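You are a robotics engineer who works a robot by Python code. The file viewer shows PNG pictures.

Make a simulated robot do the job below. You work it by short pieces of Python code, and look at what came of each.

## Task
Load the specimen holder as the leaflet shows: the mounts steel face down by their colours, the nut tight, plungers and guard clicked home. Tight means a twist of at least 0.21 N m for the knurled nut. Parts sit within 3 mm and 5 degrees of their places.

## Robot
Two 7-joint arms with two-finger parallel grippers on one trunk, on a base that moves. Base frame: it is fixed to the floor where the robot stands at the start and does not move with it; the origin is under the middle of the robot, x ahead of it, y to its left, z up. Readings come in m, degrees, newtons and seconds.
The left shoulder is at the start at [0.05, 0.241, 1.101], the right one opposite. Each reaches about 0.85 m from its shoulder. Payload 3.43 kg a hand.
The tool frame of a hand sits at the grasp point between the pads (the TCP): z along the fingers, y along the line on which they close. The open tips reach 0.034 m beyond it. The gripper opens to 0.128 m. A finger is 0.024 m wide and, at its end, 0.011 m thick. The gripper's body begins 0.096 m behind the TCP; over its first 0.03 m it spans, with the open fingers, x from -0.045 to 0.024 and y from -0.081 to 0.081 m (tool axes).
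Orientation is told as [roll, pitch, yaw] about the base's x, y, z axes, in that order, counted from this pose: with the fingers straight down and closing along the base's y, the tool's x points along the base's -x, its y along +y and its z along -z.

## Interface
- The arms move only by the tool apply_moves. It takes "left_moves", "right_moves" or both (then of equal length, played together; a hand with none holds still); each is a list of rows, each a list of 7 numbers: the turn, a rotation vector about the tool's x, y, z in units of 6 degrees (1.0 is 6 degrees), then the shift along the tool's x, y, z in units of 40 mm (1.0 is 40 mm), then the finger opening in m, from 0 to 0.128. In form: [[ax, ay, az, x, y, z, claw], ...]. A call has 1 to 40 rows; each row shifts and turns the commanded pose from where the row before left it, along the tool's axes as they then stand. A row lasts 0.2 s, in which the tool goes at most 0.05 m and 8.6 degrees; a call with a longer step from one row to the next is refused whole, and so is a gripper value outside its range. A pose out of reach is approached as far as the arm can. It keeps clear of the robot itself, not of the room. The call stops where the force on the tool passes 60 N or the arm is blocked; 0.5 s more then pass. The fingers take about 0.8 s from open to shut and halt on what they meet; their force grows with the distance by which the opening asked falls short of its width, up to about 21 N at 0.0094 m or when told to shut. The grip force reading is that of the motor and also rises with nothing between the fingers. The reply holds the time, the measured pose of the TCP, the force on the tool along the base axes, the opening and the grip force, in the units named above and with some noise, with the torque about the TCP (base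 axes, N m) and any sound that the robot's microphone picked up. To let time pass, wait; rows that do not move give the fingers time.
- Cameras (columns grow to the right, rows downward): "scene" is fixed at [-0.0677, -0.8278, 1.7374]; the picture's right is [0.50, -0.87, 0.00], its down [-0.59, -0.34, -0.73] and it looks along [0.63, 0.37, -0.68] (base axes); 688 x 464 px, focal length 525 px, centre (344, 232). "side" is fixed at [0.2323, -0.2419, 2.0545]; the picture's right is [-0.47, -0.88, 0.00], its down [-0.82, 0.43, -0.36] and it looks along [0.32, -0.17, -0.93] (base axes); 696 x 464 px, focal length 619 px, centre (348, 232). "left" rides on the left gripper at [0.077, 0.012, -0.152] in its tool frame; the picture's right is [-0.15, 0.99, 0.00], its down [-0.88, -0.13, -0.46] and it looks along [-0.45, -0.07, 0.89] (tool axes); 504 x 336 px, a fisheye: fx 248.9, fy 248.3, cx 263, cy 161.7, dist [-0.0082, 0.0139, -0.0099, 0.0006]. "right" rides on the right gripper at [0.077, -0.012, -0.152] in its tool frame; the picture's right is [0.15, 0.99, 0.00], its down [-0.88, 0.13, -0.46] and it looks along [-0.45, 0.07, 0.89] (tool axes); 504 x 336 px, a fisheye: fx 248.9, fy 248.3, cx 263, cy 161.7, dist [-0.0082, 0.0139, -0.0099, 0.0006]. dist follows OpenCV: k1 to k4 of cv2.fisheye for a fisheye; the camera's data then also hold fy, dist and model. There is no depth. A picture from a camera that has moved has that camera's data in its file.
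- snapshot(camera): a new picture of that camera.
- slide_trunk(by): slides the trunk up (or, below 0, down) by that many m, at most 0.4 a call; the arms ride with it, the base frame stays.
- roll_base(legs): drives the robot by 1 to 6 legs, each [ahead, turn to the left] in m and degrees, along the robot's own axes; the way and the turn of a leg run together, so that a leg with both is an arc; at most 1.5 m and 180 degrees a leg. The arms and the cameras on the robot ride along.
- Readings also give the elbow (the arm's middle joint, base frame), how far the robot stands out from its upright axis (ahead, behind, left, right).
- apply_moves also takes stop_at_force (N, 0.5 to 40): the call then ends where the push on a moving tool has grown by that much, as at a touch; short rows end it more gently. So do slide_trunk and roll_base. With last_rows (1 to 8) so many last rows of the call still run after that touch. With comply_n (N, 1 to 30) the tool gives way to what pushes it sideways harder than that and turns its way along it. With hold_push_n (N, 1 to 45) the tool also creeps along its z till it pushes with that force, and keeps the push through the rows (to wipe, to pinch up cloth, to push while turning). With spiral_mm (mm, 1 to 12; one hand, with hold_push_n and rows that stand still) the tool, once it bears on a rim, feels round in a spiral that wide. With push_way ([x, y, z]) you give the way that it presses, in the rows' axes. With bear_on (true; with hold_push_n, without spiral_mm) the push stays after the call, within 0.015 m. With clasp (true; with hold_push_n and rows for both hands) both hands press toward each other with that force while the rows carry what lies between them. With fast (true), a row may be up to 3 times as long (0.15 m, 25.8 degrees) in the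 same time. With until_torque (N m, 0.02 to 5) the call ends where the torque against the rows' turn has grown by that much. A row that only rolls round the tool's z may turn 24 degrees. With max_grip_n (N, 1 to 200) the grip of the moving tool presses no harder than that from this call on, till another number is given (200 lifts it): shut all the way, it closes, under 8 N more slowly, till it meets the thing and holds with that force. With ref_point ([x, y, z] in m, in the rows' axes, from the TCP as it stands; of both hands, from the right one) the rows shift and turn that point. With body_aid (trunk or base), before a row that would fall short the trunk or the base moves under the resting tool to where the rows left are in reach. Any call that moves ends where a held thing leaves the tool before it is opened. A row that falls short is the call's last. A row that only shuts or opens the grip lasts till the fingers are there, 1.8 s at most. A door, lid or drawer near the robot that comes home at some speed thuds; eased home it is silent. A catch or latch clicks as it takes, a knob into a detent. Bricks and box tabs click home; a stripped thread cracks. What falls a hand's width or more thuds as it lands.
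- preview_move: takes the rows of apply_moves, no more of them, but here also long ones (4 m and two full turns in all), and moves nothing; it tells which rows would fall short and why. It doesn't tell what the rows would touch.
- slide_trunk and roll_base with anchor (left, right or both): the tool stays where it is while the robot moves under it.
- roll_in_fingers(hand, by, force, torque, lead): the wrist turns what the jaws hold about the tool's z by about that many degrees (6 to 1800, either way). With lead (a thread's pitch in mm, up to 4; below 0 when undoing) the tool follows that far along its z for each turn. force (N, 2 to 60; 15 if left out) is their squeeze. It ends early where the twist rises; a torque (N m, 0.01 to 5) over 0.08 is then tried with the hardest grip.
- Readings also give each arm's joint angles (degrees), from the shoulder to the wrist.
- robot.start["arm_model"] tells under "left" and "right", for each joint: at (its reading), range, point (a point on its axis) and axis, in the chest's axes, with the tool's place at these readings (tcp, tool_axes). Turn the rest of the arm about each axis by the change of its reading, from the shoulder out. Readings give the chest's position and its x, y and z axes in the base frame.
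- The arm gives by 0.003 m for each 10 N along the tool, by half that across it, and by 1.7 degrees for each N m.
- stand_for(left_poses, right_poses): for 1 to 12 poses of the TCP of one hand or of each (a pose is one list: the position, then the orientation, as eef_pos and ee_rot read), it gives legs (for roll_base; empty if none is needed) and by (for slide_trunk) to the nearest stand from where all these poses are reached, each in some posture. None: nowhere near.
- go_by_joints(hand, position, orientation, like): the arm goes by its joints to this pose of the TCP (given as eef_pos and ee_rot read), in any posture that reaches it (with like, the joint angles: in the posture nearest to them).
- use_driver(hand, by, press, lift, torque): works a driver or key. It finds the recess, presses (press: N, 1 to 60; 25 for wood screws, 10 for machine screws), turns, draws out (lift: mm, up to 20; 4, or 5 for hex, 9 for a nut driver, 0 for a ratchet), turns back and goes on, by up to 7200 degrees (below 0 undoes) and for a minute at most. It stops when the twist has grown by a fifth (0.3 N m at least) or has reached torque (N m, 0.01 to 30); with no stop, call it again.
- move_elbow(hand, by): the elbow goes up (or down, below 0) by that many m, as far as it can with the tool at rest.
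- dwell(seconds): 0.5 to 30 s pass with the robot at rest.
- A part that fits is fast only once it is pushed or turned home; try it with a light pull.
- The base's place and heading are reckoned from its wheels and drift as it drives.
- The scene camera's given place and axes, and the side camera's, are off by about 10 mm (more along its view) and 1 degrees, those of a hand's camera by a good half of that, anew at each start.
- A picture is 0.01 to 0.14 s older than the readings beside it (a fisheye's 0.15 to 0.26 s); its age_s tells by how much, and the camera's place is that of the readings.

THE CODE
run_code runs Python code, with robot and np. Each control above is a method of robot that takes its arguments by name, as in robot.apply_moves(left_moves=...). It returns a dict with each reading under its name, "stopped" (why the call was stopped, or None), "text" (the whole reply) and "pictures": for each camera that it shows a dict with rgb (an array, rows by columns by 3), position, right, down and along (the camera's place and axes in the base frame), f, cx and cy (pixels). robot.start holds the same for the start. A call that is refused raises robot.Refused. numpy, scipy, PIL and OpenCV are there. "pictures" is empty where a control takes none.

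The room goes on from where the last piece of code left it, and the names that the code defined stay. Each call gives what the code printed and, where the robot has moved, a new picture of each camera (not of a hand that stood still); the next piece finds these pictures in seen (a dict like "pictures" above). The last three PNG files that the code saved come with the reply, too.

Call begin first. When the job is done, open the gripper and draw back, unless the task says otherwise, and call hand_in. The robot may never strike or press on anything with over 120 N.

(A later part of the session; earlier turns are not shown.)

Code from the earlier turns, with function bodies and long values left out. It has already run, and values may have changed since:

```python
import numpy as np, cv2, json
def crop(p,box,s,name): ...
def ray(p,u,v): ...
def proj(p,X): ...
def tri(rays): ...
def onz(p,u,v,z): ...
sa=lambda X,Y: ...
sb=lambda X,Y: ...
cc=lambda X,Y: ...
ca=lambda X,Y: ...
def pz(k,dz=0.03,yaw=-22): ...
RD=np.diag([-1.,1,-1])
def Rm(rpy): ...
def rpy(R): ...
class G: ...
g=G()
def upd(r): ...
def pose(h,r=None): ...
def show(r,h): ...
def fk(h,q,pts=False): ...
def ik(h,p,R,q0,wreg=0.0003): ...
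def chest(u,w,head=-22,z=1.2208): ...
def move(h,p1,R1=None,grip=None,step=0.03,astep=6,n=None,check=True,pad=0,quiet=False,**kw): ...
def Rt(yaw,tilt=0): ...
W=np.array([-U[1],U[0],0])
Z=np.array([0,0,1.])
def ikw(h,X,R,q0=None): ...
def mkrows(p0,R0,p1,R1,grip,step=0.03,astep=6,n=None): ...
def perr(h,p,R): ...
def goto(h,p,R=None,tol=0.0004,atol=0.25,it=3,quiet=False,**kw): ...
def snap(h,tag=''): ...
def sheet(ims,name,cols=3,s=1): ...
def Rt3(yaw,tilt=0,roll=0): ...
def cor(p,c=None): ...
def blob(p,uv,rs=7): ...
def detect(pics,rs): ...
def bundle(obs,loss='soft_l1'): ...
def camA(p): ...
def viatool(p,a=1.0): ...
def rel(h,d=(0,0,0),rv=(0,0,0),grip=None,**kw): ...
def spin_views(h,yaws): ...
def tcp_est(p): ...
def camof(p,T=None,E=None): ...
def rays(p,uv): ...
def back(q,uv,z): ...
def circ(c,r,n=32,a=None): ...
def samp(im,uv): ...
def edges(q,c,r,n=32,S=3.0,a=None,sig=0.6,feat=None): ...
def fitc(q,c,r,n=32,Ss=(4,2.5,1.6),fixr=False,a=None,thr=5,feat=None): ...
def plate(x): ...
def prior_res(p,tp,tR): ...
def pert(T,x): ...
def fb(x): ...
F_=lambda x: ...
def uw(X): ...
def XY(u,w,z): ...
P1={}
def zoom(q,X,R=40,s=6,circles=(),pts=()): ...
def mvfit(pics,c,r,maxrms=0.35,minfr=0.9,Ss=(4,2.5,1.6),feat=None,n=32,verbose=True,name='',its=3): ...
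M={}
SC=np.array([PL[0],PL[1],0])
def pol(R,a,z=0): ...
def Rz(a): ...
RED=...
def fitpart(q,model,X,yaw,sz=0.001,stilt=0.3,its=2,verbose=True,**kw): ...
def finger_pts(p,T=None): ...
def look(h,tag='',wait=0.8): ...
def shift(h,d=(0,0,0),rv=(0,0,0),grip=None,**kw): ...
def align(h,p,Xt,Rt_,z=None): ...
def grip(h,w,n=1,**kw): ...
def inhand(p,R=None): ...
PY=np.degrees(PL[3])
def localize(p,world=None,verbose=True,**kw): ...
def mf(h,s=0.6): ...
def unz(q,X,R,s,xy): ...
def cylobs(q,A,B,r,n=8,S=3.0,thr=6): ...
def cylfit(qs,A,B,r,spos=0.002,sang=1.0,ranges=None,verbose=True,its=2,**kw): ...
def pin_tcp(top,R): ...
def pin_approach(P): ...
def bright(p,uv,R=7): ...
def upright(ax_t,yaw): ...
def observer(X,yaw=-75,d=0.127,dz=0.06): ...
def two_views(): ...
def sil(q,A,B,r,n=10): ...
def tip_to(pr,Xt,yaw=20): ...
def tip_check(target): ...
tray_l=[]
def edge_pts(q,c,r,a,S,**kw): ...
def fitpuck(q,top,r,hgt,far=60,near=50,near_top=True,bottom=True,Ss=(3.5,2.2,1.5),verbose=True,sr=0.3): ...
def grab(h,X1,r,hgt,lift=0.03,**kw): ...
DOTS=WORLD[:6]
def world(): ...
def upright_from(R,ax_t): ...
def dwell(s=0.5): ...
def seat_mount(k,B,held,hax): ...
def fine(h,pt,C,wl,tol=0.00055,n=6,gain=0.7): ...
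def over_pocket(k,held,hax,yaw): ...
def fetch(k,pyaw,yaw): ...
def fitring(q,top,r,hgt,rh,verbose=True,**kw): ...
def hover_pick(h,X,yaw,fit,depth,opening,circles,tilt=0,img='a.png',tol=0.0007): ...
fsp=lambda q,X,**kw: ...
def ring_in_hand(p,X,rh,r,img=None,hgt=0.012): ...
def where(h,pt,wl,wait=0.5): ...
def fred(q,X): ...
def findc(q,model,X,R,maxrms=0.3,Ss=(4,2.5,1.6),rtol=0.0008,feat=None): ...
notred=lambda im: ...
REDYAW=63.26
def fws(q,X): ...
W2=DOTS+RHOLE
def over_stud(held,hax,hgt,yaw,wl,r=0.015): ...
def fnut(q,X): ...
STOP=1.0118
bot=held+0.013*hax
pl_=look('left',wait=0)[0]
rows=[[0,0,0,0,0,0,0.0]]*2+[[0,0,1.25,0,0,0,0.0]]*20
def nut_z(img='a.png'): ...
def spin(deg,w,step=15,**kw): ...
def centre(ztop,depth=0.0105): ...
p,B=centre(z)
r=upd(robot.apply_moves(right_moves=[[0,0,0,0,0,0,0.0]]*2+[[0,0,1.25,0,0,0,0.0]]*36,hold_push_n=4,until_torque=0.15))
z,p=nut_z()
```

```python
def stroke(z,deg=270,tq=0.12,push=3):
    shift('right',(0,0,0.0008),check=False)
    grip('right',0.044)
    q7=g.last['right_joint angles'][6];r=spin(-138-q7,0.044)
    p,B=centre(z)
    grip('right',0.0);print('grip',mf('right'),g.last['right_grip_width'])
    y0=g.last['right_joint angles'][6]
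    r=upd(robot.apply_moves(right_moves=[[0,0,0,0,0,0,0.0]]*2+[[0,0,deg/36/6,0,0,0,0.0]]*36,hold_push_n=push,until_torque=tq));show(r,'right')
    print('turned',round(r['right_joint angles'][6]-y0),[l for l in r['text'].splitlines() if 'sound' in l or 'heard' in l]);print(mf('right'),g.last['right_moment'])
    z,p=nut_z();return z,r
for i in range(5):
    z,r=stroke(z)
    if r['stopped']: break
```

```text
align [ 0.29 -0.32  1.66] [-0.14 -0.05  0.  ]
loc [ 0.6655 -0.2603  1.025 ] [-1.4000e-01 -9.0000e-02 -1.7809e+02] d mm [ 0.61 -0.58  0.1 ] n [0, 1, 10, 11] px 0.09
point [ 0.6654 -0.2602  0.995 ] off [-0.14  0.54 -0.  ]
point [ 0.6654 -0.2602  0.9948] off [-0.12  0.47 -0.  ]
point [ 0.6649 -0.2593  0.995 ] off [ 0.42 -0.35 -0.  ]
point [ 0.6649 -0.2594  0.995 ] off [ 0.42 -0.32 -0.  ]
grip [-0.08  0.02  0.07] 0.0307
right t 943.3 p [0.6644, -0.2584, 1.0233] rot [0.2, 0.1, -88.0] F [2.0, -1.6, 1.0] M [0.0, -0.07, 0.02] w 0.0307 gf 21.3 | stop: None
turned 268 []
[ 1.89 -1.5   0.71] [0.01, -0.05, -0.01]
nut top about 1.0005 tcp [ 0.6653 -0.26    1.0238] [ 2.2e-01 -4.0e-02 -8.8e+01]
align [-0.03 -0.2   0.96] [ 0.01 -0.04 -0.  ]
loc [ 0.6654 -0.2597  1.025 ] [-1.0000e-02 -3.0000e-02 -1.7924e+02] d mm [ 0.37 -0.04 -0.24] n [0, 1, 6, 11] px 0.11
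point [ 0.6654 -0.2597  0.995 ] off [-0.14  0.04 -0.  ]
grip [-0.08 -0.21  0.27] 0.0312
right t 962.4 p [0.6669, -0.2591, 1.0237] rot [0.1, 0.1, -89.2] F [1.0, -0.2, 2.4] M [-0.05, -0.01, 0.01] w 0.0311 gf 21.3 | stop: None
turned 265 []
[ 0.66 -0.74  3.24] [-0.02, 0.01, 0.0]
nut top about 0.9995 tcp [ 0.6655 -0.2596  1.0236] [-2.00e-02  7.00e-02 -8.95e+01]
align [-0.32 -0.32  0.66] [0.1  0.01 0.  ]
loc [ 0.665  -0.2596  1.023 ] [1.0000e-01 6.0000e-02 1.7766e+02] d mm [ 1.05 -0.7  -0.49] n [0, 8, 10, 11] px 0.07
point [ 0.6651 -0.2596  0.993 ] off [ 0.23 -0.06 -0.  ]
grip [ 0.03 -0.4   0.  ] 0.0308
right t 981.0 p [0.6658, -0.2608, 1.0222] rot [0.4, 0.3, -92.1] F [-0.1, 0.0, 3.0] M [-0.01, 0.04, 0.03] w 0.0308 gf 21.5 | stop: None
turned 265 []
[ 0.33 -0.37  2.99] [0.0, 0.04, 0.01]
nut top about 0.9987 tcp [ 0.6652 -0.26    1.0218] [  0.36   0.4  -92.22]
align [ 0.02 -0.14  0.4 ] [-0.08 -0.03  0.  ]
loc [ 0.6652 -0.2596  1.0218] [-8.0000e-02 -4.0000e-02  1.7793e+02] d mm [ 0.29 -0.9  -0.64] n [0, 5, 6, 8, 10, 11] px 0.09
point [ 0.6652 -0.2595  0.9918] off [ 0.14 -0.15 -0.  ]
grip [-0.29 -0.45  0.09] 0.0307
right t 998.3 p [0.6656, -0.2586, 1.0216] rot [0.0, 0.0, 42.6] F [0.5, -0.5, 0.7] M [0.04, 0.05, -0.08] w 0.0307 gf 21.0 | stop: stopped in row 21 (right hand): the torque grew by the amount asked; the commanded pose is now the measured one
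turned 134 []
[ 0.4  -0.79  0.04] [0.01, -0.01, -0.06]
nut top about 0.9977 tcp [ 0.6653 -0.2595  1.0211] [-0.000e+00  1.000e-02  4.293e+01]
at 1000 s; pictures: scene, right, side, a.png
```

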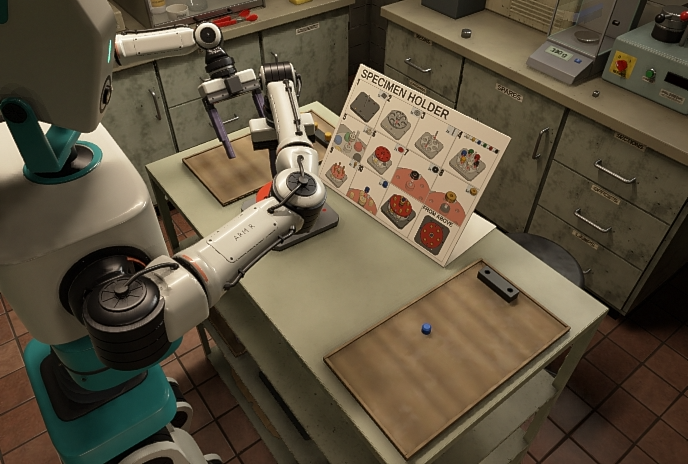

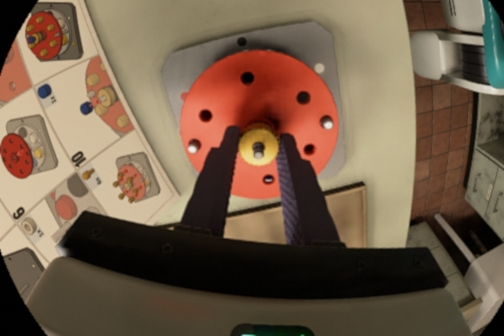

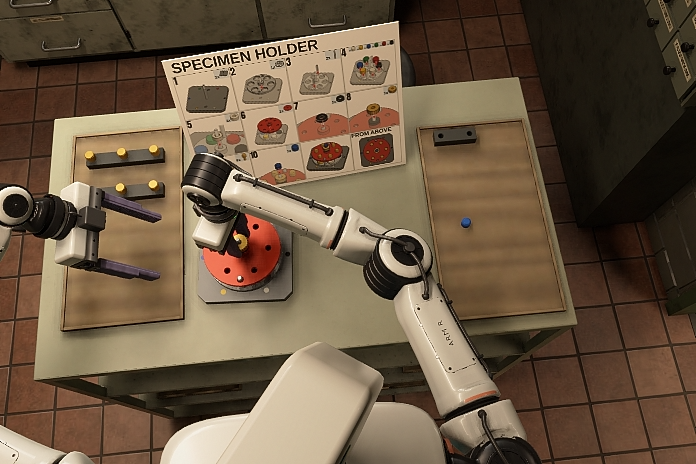

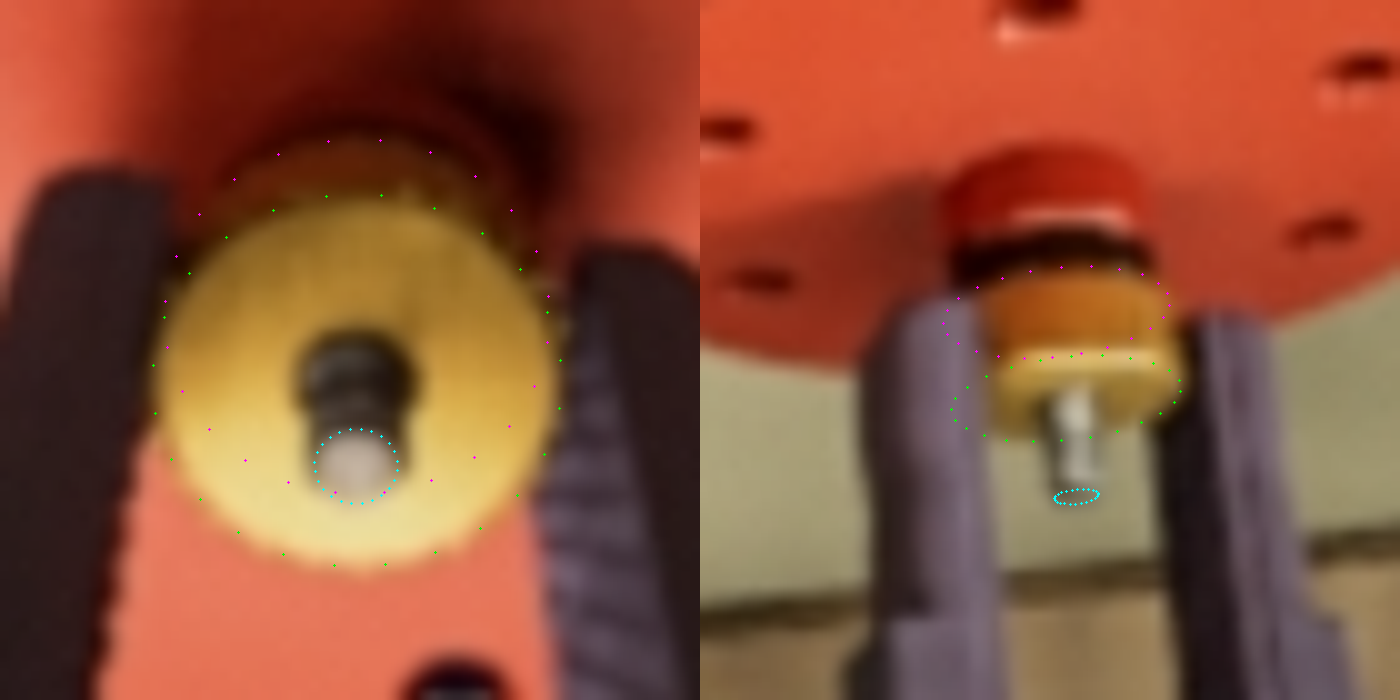

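```python
def mz(n=4):
    v=[dwell(0.5)['right_moment'][2] for i in range(n)];return float(np.mean(v))
p0=look('right',wait=0)[0]
for i in range(30):
    r=upd(robot.apply_moves(right_moves=[[0,0,1.0/6,0,0,0,0.0]]));m0=r['right_moment'][2];m=mz(3)
    print(i,r['right_ee_rot'][2],m0,round(m,3),g.last['right_mean force'],r['stopped'],[l for l in r['text'].splitlines() if 'sound' in l or 'heard' in l])
    if abs(m)>0.28: break
p1=look('right',wait=0)[0]
sheet([zoom(camof(x),(258,146),30,10) for x in (p0,p1)],'a.png',2)
```

```text
0 42.4 0.15 0.08 [0.19, 0.04, 0.27] None []
1 41.5 0.12 0.083 [0.13, -0.2, -0.05] None []
2 40.4 0.13 0.057 [-0.14, -0.12, 0.0] None []
3 39.4 0.14 0.057 [0.43, -0.24, -0.31] None []
4 38.4 0.1 0.073 [-0.29, -0.08, 0.14] None []
5 37.3 0.2 0.08 [0.51, -0.38, 2.58] None []
6 36.3 0.11 0.09 [0.32, -0.67, 2.64] None []
7 35.3 0.16 0.057 [0.14, 0.09, -0.09] None []
8 34.5 0.11 0.053 [0.39, 0.0, 0.21] None []
9 33.4 0.15 0.1 [-2.16, -1.02, 0.23] None []
10 32.2 0.12 0.087 [-2.98, -1.14, 0.3] None []
11 31.4 0.12 0.067 [-1.53, 2.11, 0.04] None []
12 30.6 0.13 0.067 [-1.8, 1.98, 0.31] None []
13 29.6 0.12 0.073 [0.07, 0.24, 0.03] None []
14 28.4 0.16 0.047 [-2.49, -1.15, 0.29] None []
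15 27.6 0.1 0.067 [0.42, -0.33, 0.03] None []
16 26.2 0.13 0.08 [-2.57, -0.69, -0.08] None []
17 25.5 0.15 0.063 [0.26, -0.22, 2.61] None []
18 24.3 0.17 0.073 [0.49, -0.15, 2.41] None []
19 23.4 0.17 0.08 [0.18, -0.3, -0.06] None []
20 22.3 0.17 0.097 [-2.55, -0.58, -0.2] None []
21 21.5 0.16 0.087 [0.47, -0.08, 0.12] None []
22 20.5 0.12 0.077 [1.38, -1.95, -0.07] None []
23 19.5 0.17 0.087 [0.55, -0.85, -0.1] None []
24 18.5 0.15 0.093 [-0.09, -0.3, 0.05] None []
25 17.4 0.15 0.077 [0.13, 0.59, -0.13] None []
26 16.6 0.14 0.077 [0.05, -0.33, -0.37] None []
27 15.4 0.16 0.087 [0.46, -0.13, 2.41] None []
28 14.4 0.18 0.077 [-2.73, -1.03, 0.14] None []
29 13.1 0.18 0.08 [0.13, -0.04, 0.24] None []
at 1057 s; pictures: scene, right, side, a.png
```

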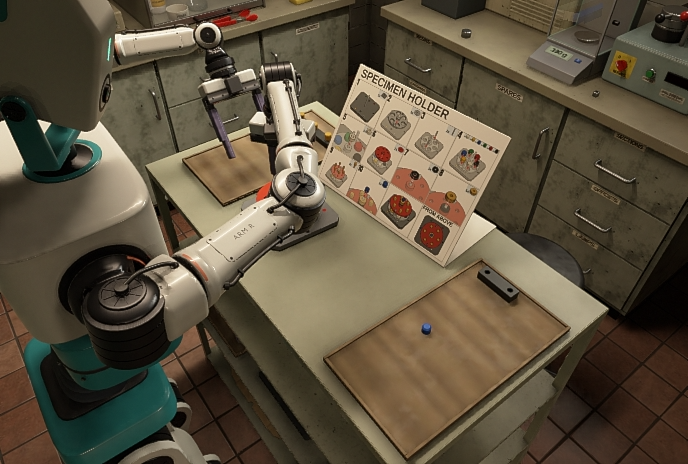

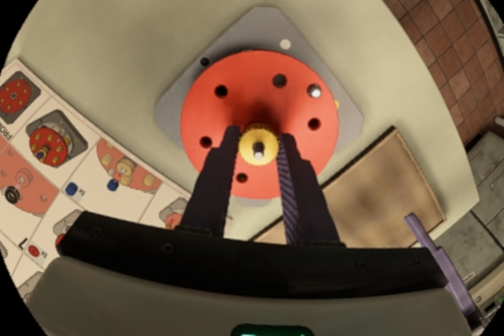

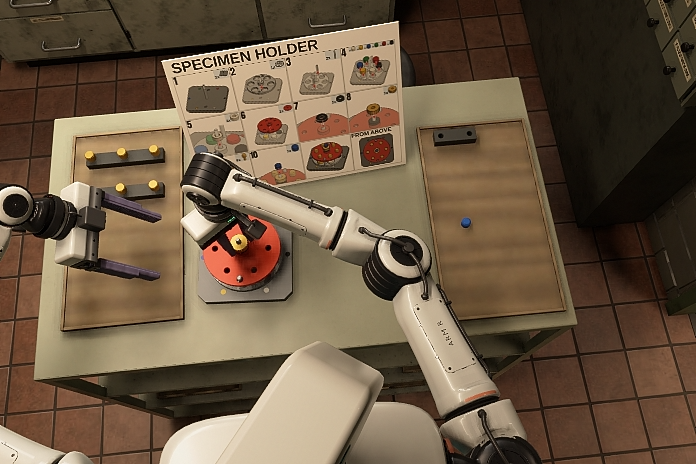

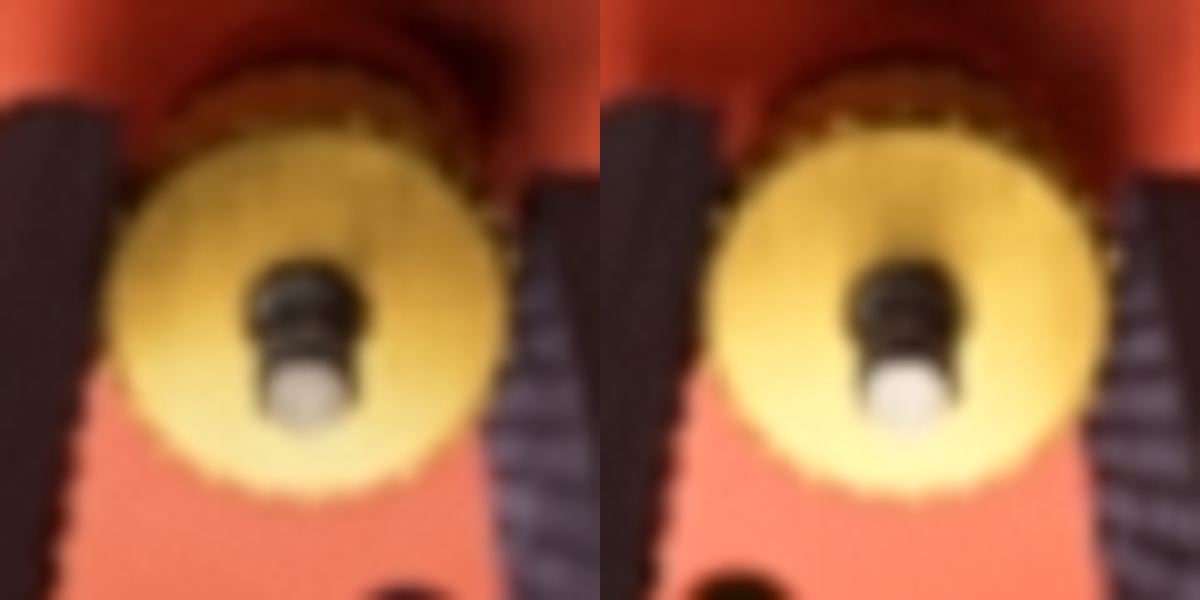

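```python
hist=[]
for i in range(25):
    if g.last['right_joint angles'][6]>155: break
    r=upd(robot.apply_moves(right_moves=[[0,0,1.25/6,0,0,0,0.0]]*4,until_torque=0.33));hist.append(r['right_moment'][2])
    print(i,r['right_ee_rot'][2],r['right_moment'],r['right_contact_force'],r['right_grip_width'],r['stopped'],[l for l in r['text'].splitlines() if 'sound' in l or 'heard' in l])
    if r['stopped'] or (len(hist)>2 and np.mean(hist[-3:])>0.28): break
p2=look('right')[0]
sheet([zoom(camof(x),(258,146),30,10) for x in (p1,p2)],'a.png',2)
```

```text
0 8.3 [0.02, -0.03, 0.22] [-0.5, -0.5, 0.2] 0.0308 None []
1 3.4 [0.03, 0.0, 0.21] [-2.3, -1.6, -0.2] 0.0308 None []
2 -1.8 [-0.09, 0.02, 0.2] [0.7, 0.8, 0.1] 0.0308 None []
3 -6.3 [0.01, 0.01, 0.23] [1.3, -1.5, -0.6] 0.0308 None []
4 -11.4 [0.0, 0.02, 0.24] [0.1, 0.4, -0.2] 0.0308 None []
5 -16.5 [0.0, 0.0, 0.25] [-0.6, -0.5, 0.5] 0.0308 None []
6 -21.1 [0.02, 0.02, 0.26] [0.8, 0.0, -0.2] 0.0308 None []
7 -26.7 [0.0, -0.11, 0.28] [0.7, -3.6, 1.0] 0.0311 None []
8 -31.2 [-0.04, 0.04, 0.23] [0.6, -0.3, 1.1] 0.0313 None []
9 -36.6 [0.0, 0.01, 0.17] [-0.5, 0.2, -0.6] 0.0317 None []
10 -41.7 [0.02, 0.01, 0.13] [-0.3, 0.7, 0.6] 0.0316 None []
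11 -46.8 [-0.02, 0.0, 0.09] [1.0, -0.4, -0.6] 0.0311 None []
12 -51.8 [0.04, -0.02, 0.08] [-0.7, 0.0, -1.4] 0.0309 None []
13 -56.4 [-0.05, -0.02, 0.31] [1.2, -2.5, 0.0] 0.0309 None []
14 -61.3 [0.0, 0.0, 0.18] [0.0, -0.1, -0.4] 0.0311 None []
15 -66.9 [0.03, 0.04, 0.05] [0.1, -0.5, -0.5] 0.0311 None []
16 -71.9 [-0.03, 0.01, 0.06] [0.0, 0.1, -0.3] 0.0308 None []
17 -76.2 [0.01, 0.0, 0.25] [-0.4, -0.5, 2.6] 0.0309 None []
18 -81.4 [0.0, 0.05, 0.23] [0.6, 1.0, 0.2] 0.0311 None []
19 -86.4 [0.02, 0.02, 0.21] [0.0, 0.0, 0.0] 0.0313 None []
20 -91.8 [0.05, 0.0, 0.16] [0.0, 0.9, -0.1] 0.0314 None []
21 -96.9 [-0.03, -0.02, 0.05] [-0.2, -0.4, -0.1] 0.0313 None []
22 -101.8 [0.03, 0.01, 0.17] [-0.2, 0.5, 0.0] 0.0312 None []
23 -106.4 [0.02, -0.02, 0.32] [1.9, 0.4, 1.3] 0.031 None []
24 -111.3 [0.03, -0.01, 0.24] [-1.0, -0.1, 2.0] 0.0312 None []
at 1086 s; pictures: scene, right, side, a.png
```

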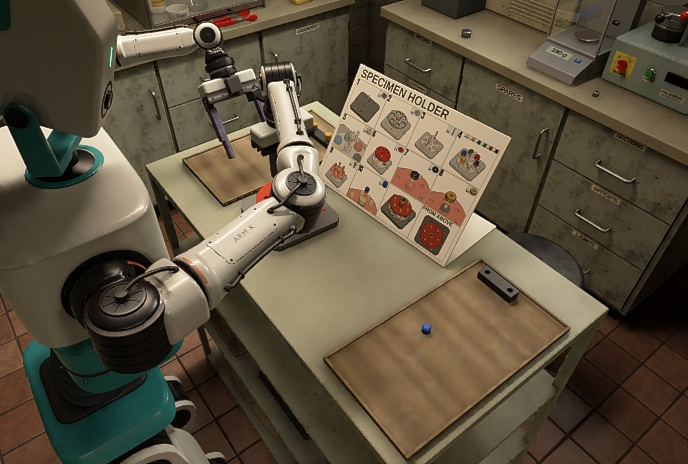

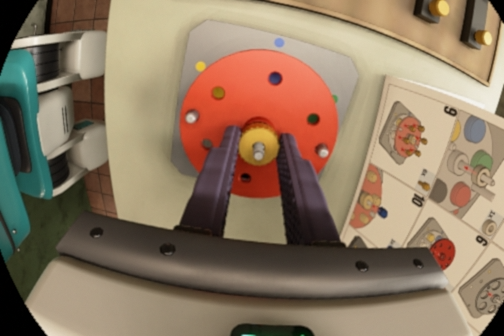

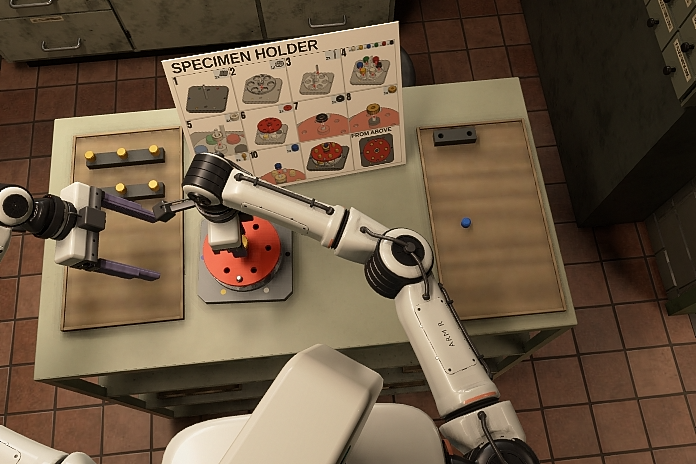

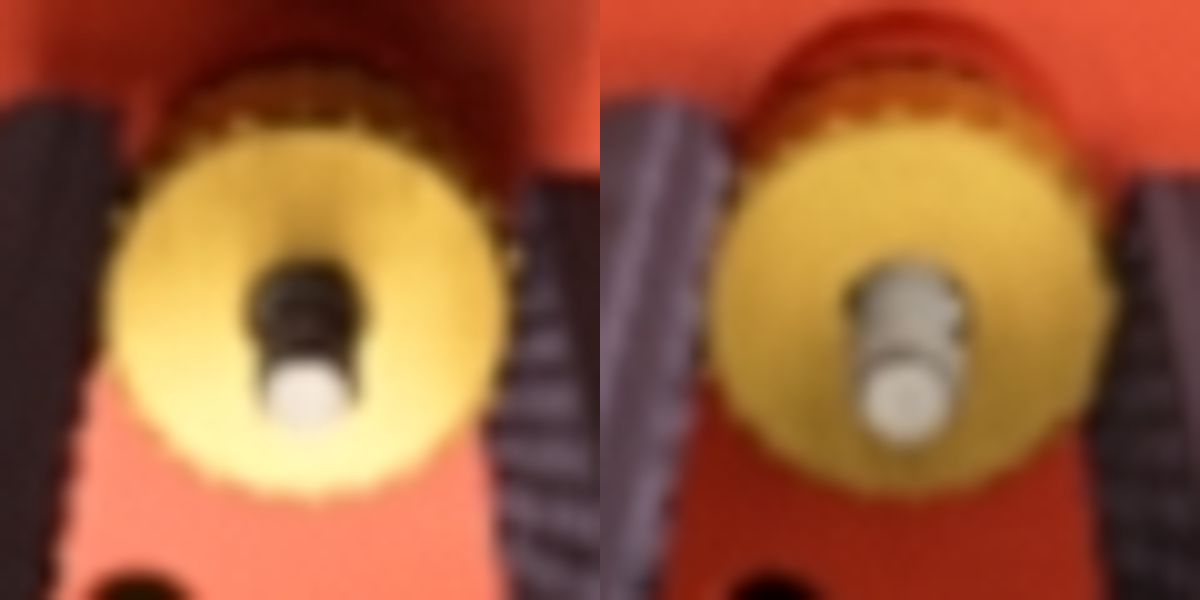

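```python
KNOWN=('clock','left_','right_','left joints','right joints','trunk travel','robot x','stands out','chest','stops so far','stopped in')
def upd(r):
    if 'left_eef_pos' in r: g.last=r
    for l in r.get('text','').splitlines():
        if not l.startswith(KNOWN) and l!='taken': print('   >>',l)
    return r
grip('right',0.044)
r=spin(-120,0.044);z,p=nut_z('b.png');p,B=centre(z,0.0115)
r=upd(robot.roll_in_fingers(hand='right',by=60,force=21,torque=0.26,lead=1.5));g.grip['right']=r['right_grip_width'];print(r['text'])
z,p=nut_z()
```

```text
nut top about 0.998 tcp [ 0.6653 -0.2605  1.0225] [0.13 0.04 8.11]
align [-0.07  0.78 -1.92] [-0.12 -0.06  0.  ]
loc [ 0.665  -0.2595  1.0202] [0.11 0.08 8.06] d mm [-0.56 -0.1   0.13] n [3, 7, 8, 9, 11] px 0.89
point [ 0.6649 -0.2594  0.9902] off [ 0.38 -0.24 -0.  ]
   >> fingers rolled: 1.0
   >> strokes: 2
   >> stopped: the twist at the wrist rose to the torque asked for
clock: 1101.5
left_eef_pos: [0.7293, -0.1068, 1.0408]
left_ee_rot: [-0.6, -35.2, -113.5]
left_contact_force: [-0.5, -0.9, -0.1]
left_mean force: [0.02, 0.02, 0.09]
left_moment: [-0.01, 0.02, 0.0]
left_grip_width: 0.1001
left_gripper_force: 0.0
left_joint angles: [87.7, 65.4, -83.7, 88.8, 121.5, -80.7, -68.1]
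left_elbow: [0.5676, 0.2212, 1.2132]
right_eef_pos: [0.6654, -0.2606, 1.0213]
right_ee_rot: [-0.1, -0.1, 5.5]
right_contact_force: [-0.3, -0.4, -0.3]
right_mean force: [0.23, 0.06, 0.16]
right_moment: [0.0, 0.04, -0.02]
right_grip_width: 0.0478
right_gripper_force: 0.1
right_joint angles: [87.6, -13.3, -76.8, 55.3, 79.9, -100.0, 38.1]
right_elbow: [0.4389, -0.4488, 1.2062]
trunk travel left (down, up): [-0.387, 0.014]
robot x, y, heading: [0.1787, -0.1722, -23.7]
stands out: [0.546, 0.28, 0.575, 0.302]
chest position: [0.1801, -0.1696, 1.2146]
chest axes: [[0.9157, -0.4019, 0.0], [0.4019, 0.9157, 0.0], [0.0, 0.0, 1.0]]
stops so far: 1
fingers rolled: 1.0
strokes: 2
stopped: the twist at the wrist rose to the torque asked for
nut top about 0.9975 tcp [ 0.6647 -0.2599  1.0203] [-0.17 -0.1   5.62]
at 1102 s; pictures: scene, right, side, b.png, a.png
```

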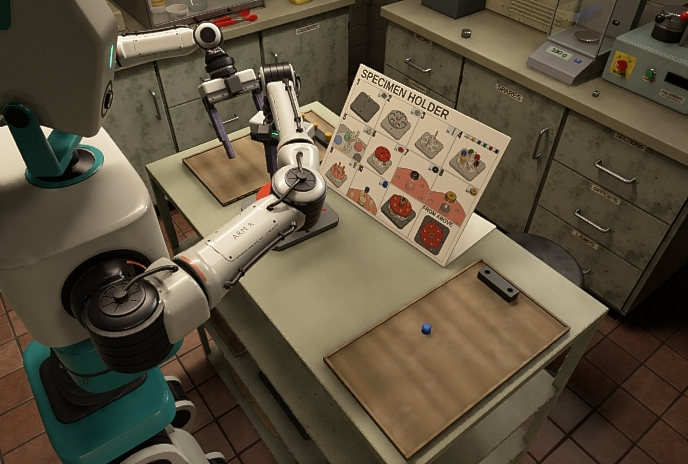

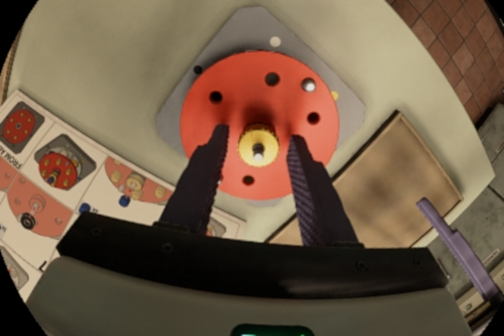

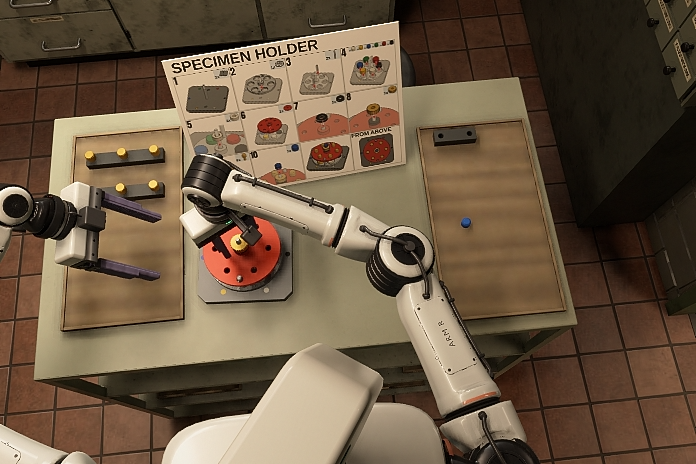

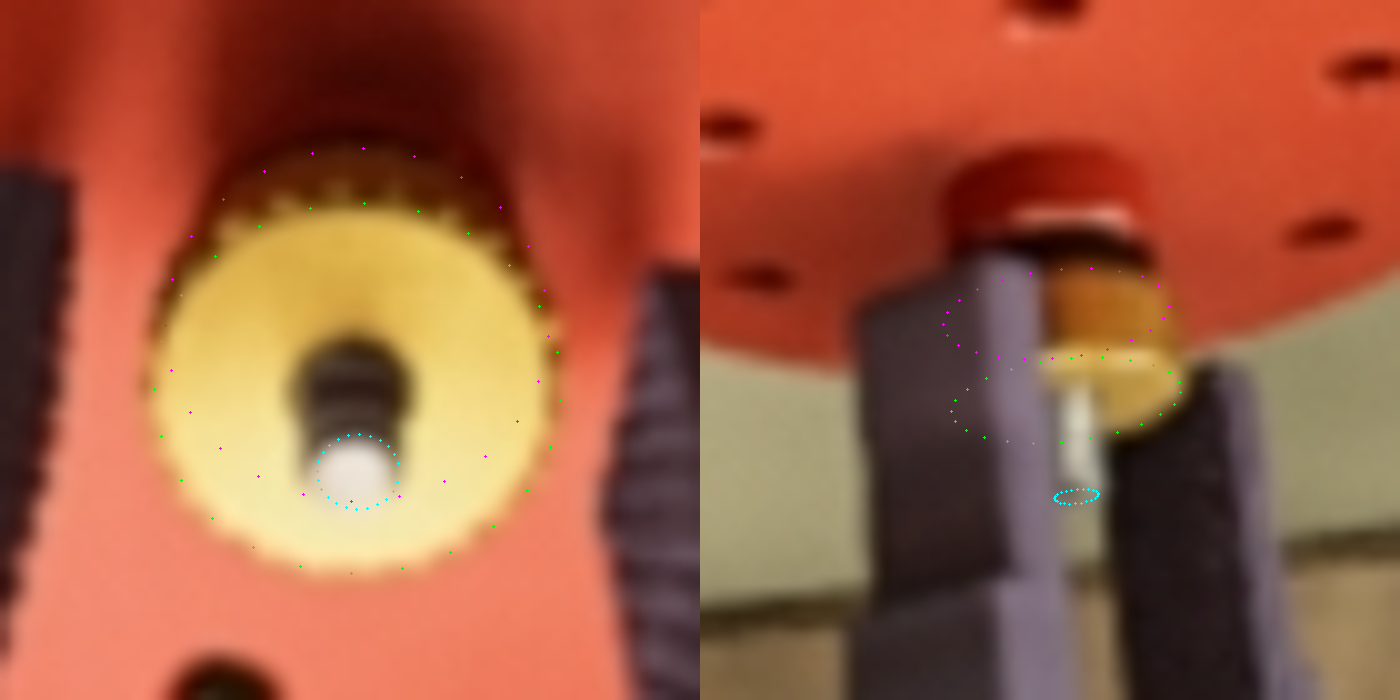

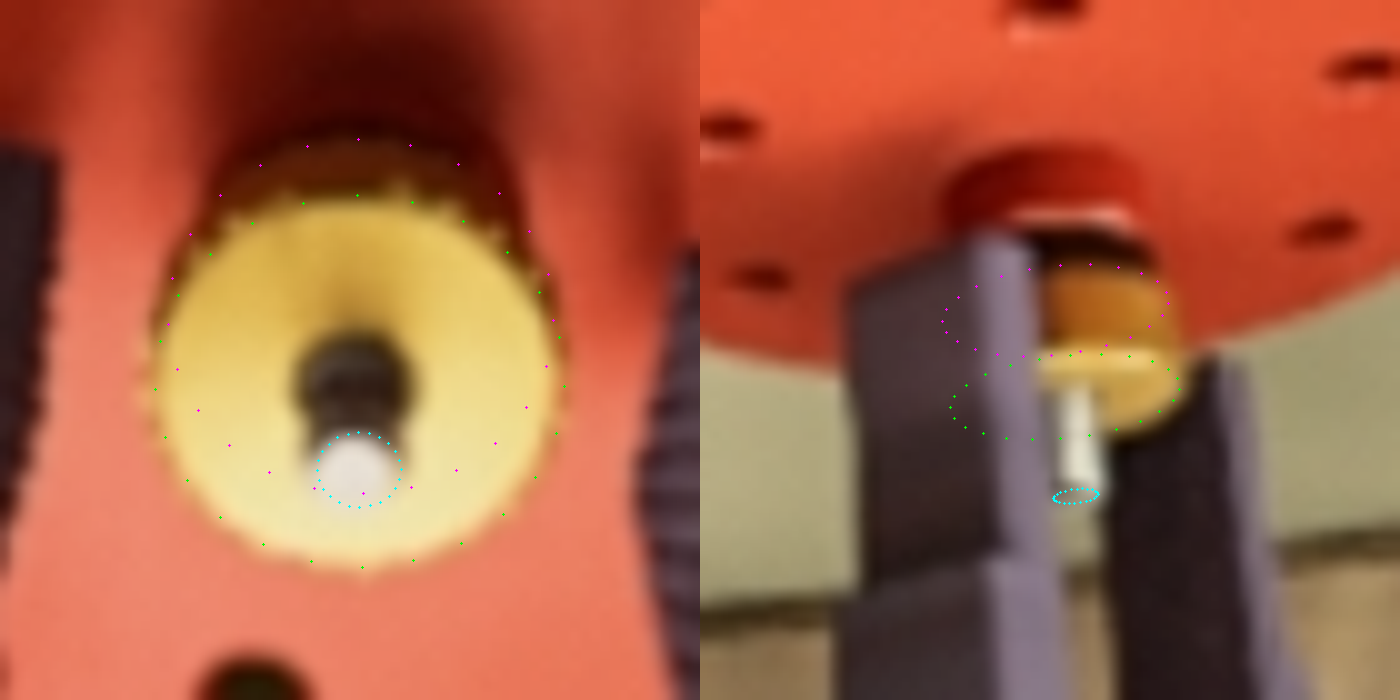

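```python
shift('right',(0,0,0.02),step=0.006);shift('right',(0,0,0.03),step=0.02);grip('right',0.128)
rv=[]
for u,w,z,y in ((0.70,0.0,1.07,10),(0.713,0.0,1.07,90)):
    goto('right',XY(u,w,z),Rt(y),it=1,quiet=True);p=look('right','red')[0];localize(p,DOTS);rv.append(p)
    X,yaw,R,ob=fitpart(camof(p),RED[:6],SC+0.9645*Z,REDYAW,sz=0.001,stilt=0.3,maxrms=0.45)
goto('right',XY(0.713,-0.13,1.045),Rt(90,35),it=1,grip=0.10)
for k in ('p1','p2','p3','p4','p5','p6'): M[k]=mvfit(tray_l,P1[k]*[1,1,0]+0.950*Z,0.0085,maxrms=0.6,name=k,Ss=(3.5,2,1.4))
move('left',XY(0.76,0.27,1.05),Rt(0,15),grip=0.128,quiet=True)
pv=[]
for u,w,z,y,t in ((0.85,0.27,1.0,0,30),(0.87,0.27,1.0,0,45),(0.92,0.27,1.0,0,45),(0.87,0.33,1.0,-45,30),(0.88,0.27,1.01,35,30)):
    try:
        goto('left',XY(u,w,z),Rt(y,t),it=1,quiet=True);pv.append(look('left','plungers')[0])
    except RuntimeError as e: print(u,w,e)
sheet([zoom(camof(p),XY(0.91,0.27,0.94),110,3) for p in pv],'a.png',3)
```

```text
loc [ 0.6404 -0.282   1.0724] [ -0.18   0.06 -13.55] d mm [0.51 0.39 0.14] n [2, 3] px 0.05
fit [ 0.6656 -0.2594  0.9647] tilt [0.1  0.05] yaw 61.82 n [0, 1, 2, 3, 4, 5] px 0.06
loc [ 0.6536 -0.2861  1.0693] [-1.00e-02 -1.20e-01  6.62e+01] d mm [-0.11  0.19  0.18] n [3, 4, 5] px 0.05
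fit [ 0.6658 -0.2589  0.9637] tilt [ 0.1  -0.08] yaw 61.78 n [0, 1, 2, 3, 4, 5] px 0.07
right at [0.6009, -0.4068, 1.045] [0.0, -34.9, 66.2] err mm [-0.3  1.2  0. ] deg [ 0.09 -0.04  0.1 ] it 0 t 1115.5 w 0.1004
p1 [ 1.0052 -0.0755  0.9504] uw [0.9508 0.335  0.9504] r 8.4 views [0, 4, 5, 6, 7] e [0.  0.4 0.4 0.3 0.3]
p2 [ 0.9795 -0.1356  0.9504] uw [0.9514 0.2695 0.9504] r 8.52 views [0, 4, 5, 6, 7] e [0.1 0.3 0.4 0.5 0.4]
p3 [ 0.9529 -0.195   0.9518] uw [0.9509 0.2045 0.9518] r 8.22 views [4, 5, 7] e [0.4 0.2 0.3]
p4 [ 0.931  -0.0435  0.9505] uw [0.87   0.3343 0.9505] r 8.19 views [0, 2, 3, 5, 6, 7] e [0.3 0.3 1.  0.2 0.  0.4]
p5 [ 0.9053 -0.1037  0.9506] uw [0.8707 0.269  0.9506] r 8.27 views [2, 3, 4, 5, 6, 7] e [0.6 1.  0.3 0.2 0.3 0.5]
p6 [ 0.8798 -0.1642  0.9501] uw [0.8716 0.2033 0.9501] r 8.19 views [0, 3, 4, 5, 7] e [0.1 1.  0.  0.4 0.7]
at 1135 s; pictures: scene, right, left, side, a.png
```

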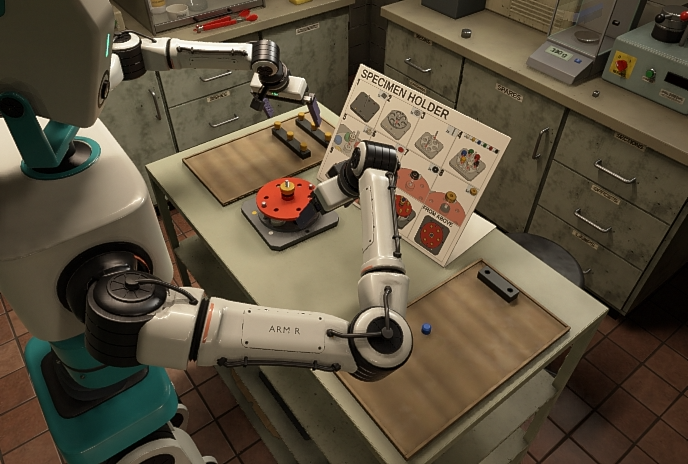

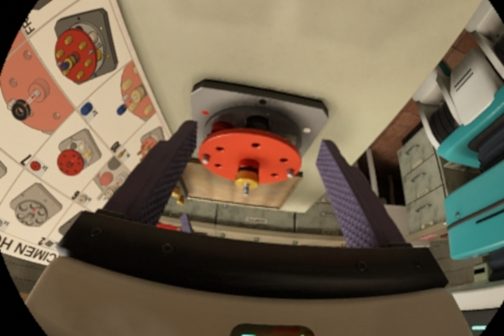

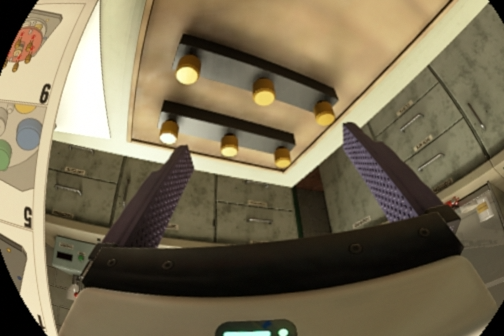

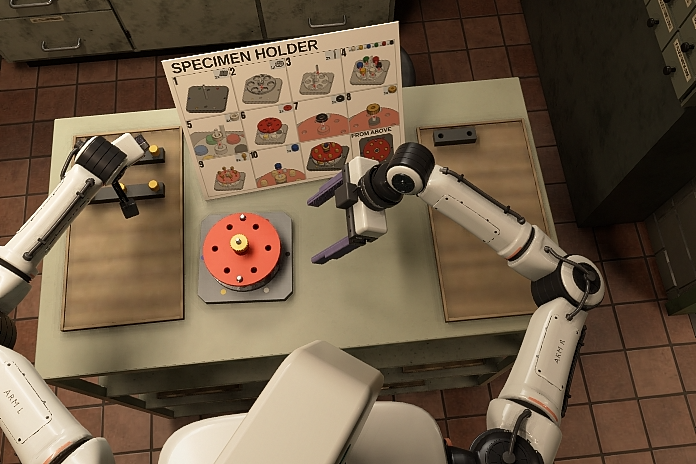

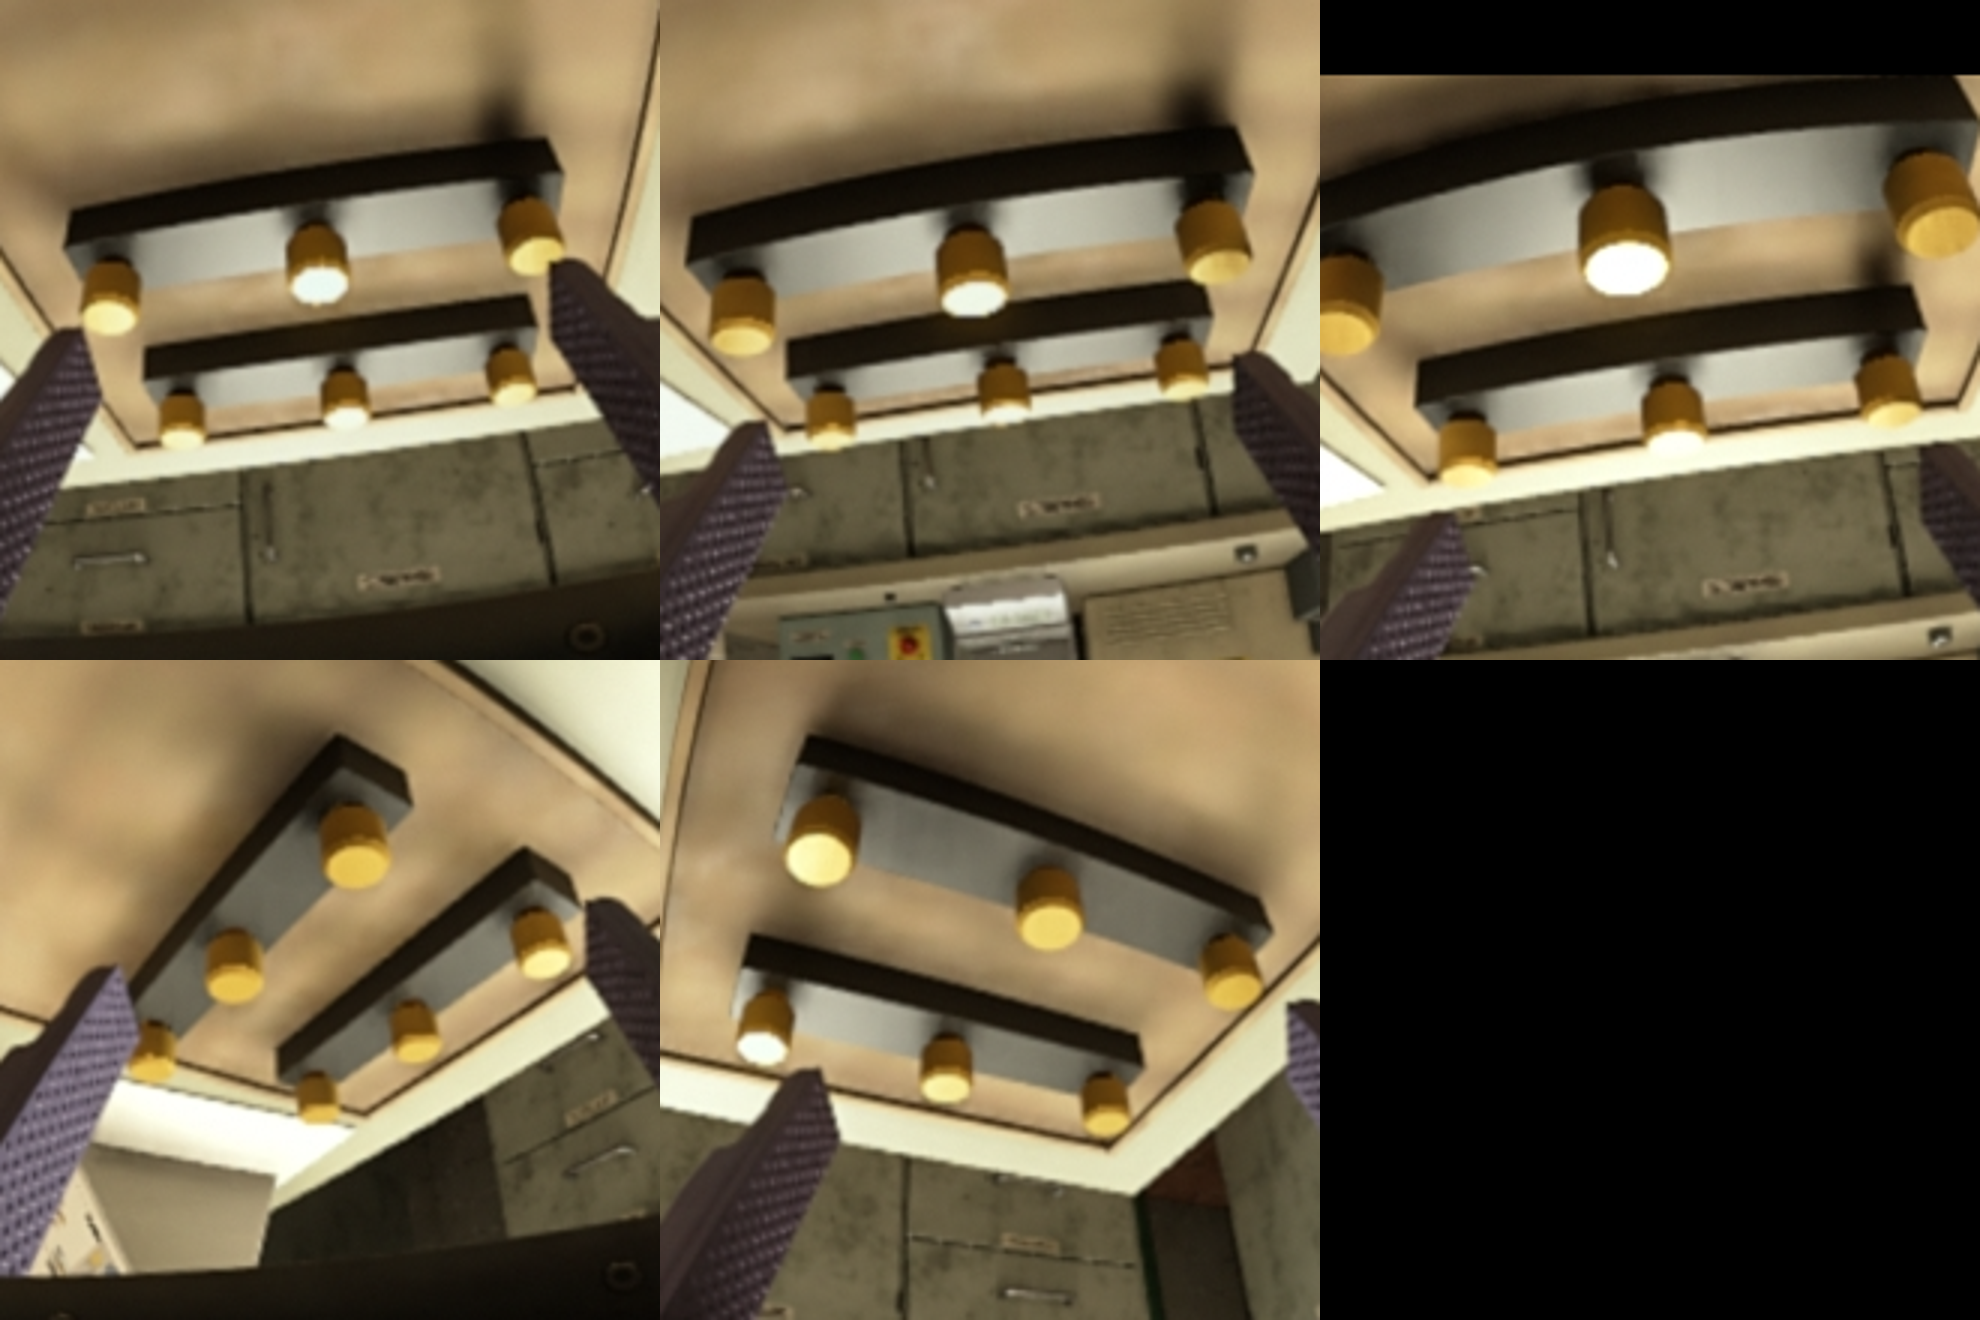

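```python
REDX=np.array([0.6657,-0.25915,0.9643]);REDYAW=61.8
RHOLE=[(REDX+Rz(REDYAW)@c,0.0055) for c,r in RED[:6]]
for j,(c,r) in enumerate(RHOLE): print(j,uw(c),((c-SC-Rz(PY+90)@RED[j][0])[:2]*1000).round(1))
PT=0.9505
for k in ('p1','p2','p3','p4','p5','p6'):
    M[k]=mvfit(tray_l+pv,M[k][0],0.0083,maxrms=0.45,name=k,Ss=(2.5,1.8,1.4))
    for yaw in (0,10):
      for t in range(0,35,2):
        R=Rt(yaw,t);X=M[k][0]-0.01*Z-R@[0.004,0,0.034];q_,e=ikw('left',X,R);q2,e2=ikw('left',X+0.05*Z,R)
        if max(e,e2)<1e-4 and min(q_[3],q2[3])>30: print('   yaw',yaw,'tilt',t,q_.round(0));break
```

```text
0 [0.7177 0.0802 0.9643] [ 1.7 -0.1]
1 [0.6724 0.0587 0.9643] [1.6 1.3]
2 [0.6685 0.0087 0.9643] [0.3 2. ]
3 [ 0.7098 -0.0197  0.9643] [-0.9  1.2]
4 [0.755  0.0019 0.9643] [-0.8 -0.2]
5 [0.7589 0.0519 0.9643] [ 0.5 -0.9]
p1 [ 1.0043 -0.0752  0.9513] uw [0.9498 0.3348 0.9513] r 8.2 views [0, 4, 6, 7, 10, 11] e [0.1 0.4 0.6 0.4 0.1 0.4]
   yaw 0 tilt 22 [ 79.  32. -65.  33.  70. -71.  -2.]
   yaw 10 tilt 22 [ 80.  32. -68.  35.  67. -71.  12.]
p2 [ 0.9795 -0.1356  0.9506] uw [0.9513 0.2696 0.9506] r 8.42 views [0, 4, 5, 6, 7, 8, 12] e [0.2 0.3 0.3 0.5 0.4 0.4 0.1]
   yaw 0 tilt 18 [ 82.  25. -69.  30.  70. -74.   4.]
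   yaw 10 tilt 18 [ 82.  24. -71.  31.  68. -74.  16.]
p3 [ 0.9532 -0.1952  0.9515] uw [0.9513 0.2044 0.9515] r 8.22 views [4, 5, 7, 10] e [0.4 0.2 0.3 0.1]
   yaw 0 tilt 16 [ 83.  19. -73.  30.  71. -76.  11.]
   yaw 10 tilt 16 [ 83.  18. -74.  30.  69. -77.  22.]
p4 [ 0.9305 -0.0437  0.9513] uw [0.8696 0.334  0.9513] r 8.15 views [0, 3, 5, 6, 7, 8, 9, 10, 11, 12] e [0.3 1.2 0.1 0.5 0.3 0.5 0.5 0.3 0.5 0.5]
   yaw 0 tilt 4 [ 86.  33. -81.  31.  82. -86.  -1.]
   yaw 10 tilt 4 [ 86.  33. -81.  32.  82. -86.   9.]
p5 [ 0.9051 -0.1036  0.9512] uw [0.8704 0.2689 0.9512] r 8.27 views [2, 3, 4, 5, 6, 7, 8, 9, 10, 12] e [0.4 1.1 0.3 0.3 0.6 0.4 0.5 0.4 0.3 0.4]
   yaw 0 tilt 2 [ 87.  29. -85.  36.  85. -88.   7.]
   yaw 10 tilt 2 [ 87.  29. -85.  36.  85. -88.  18.]
p6 [ 0.8793 -0.1637  0.9512] uw [0.871  0.2036 0.9512] r 8.16 views [0, 3, 4, 5, 7, 8, 9, 12] e [0.4 1.1 0.1 0.4 0.6 0.5 0.3 0.3]
   yaw 0 tilt 0 [ 87.  22. -87.  36.  87. -89.  13.]
   yaw 10 tilt 0 [ 87.  22. -87.  36.  87. -89.  23.]
at 1135 s; pictures: none, as the robot has not moved
```

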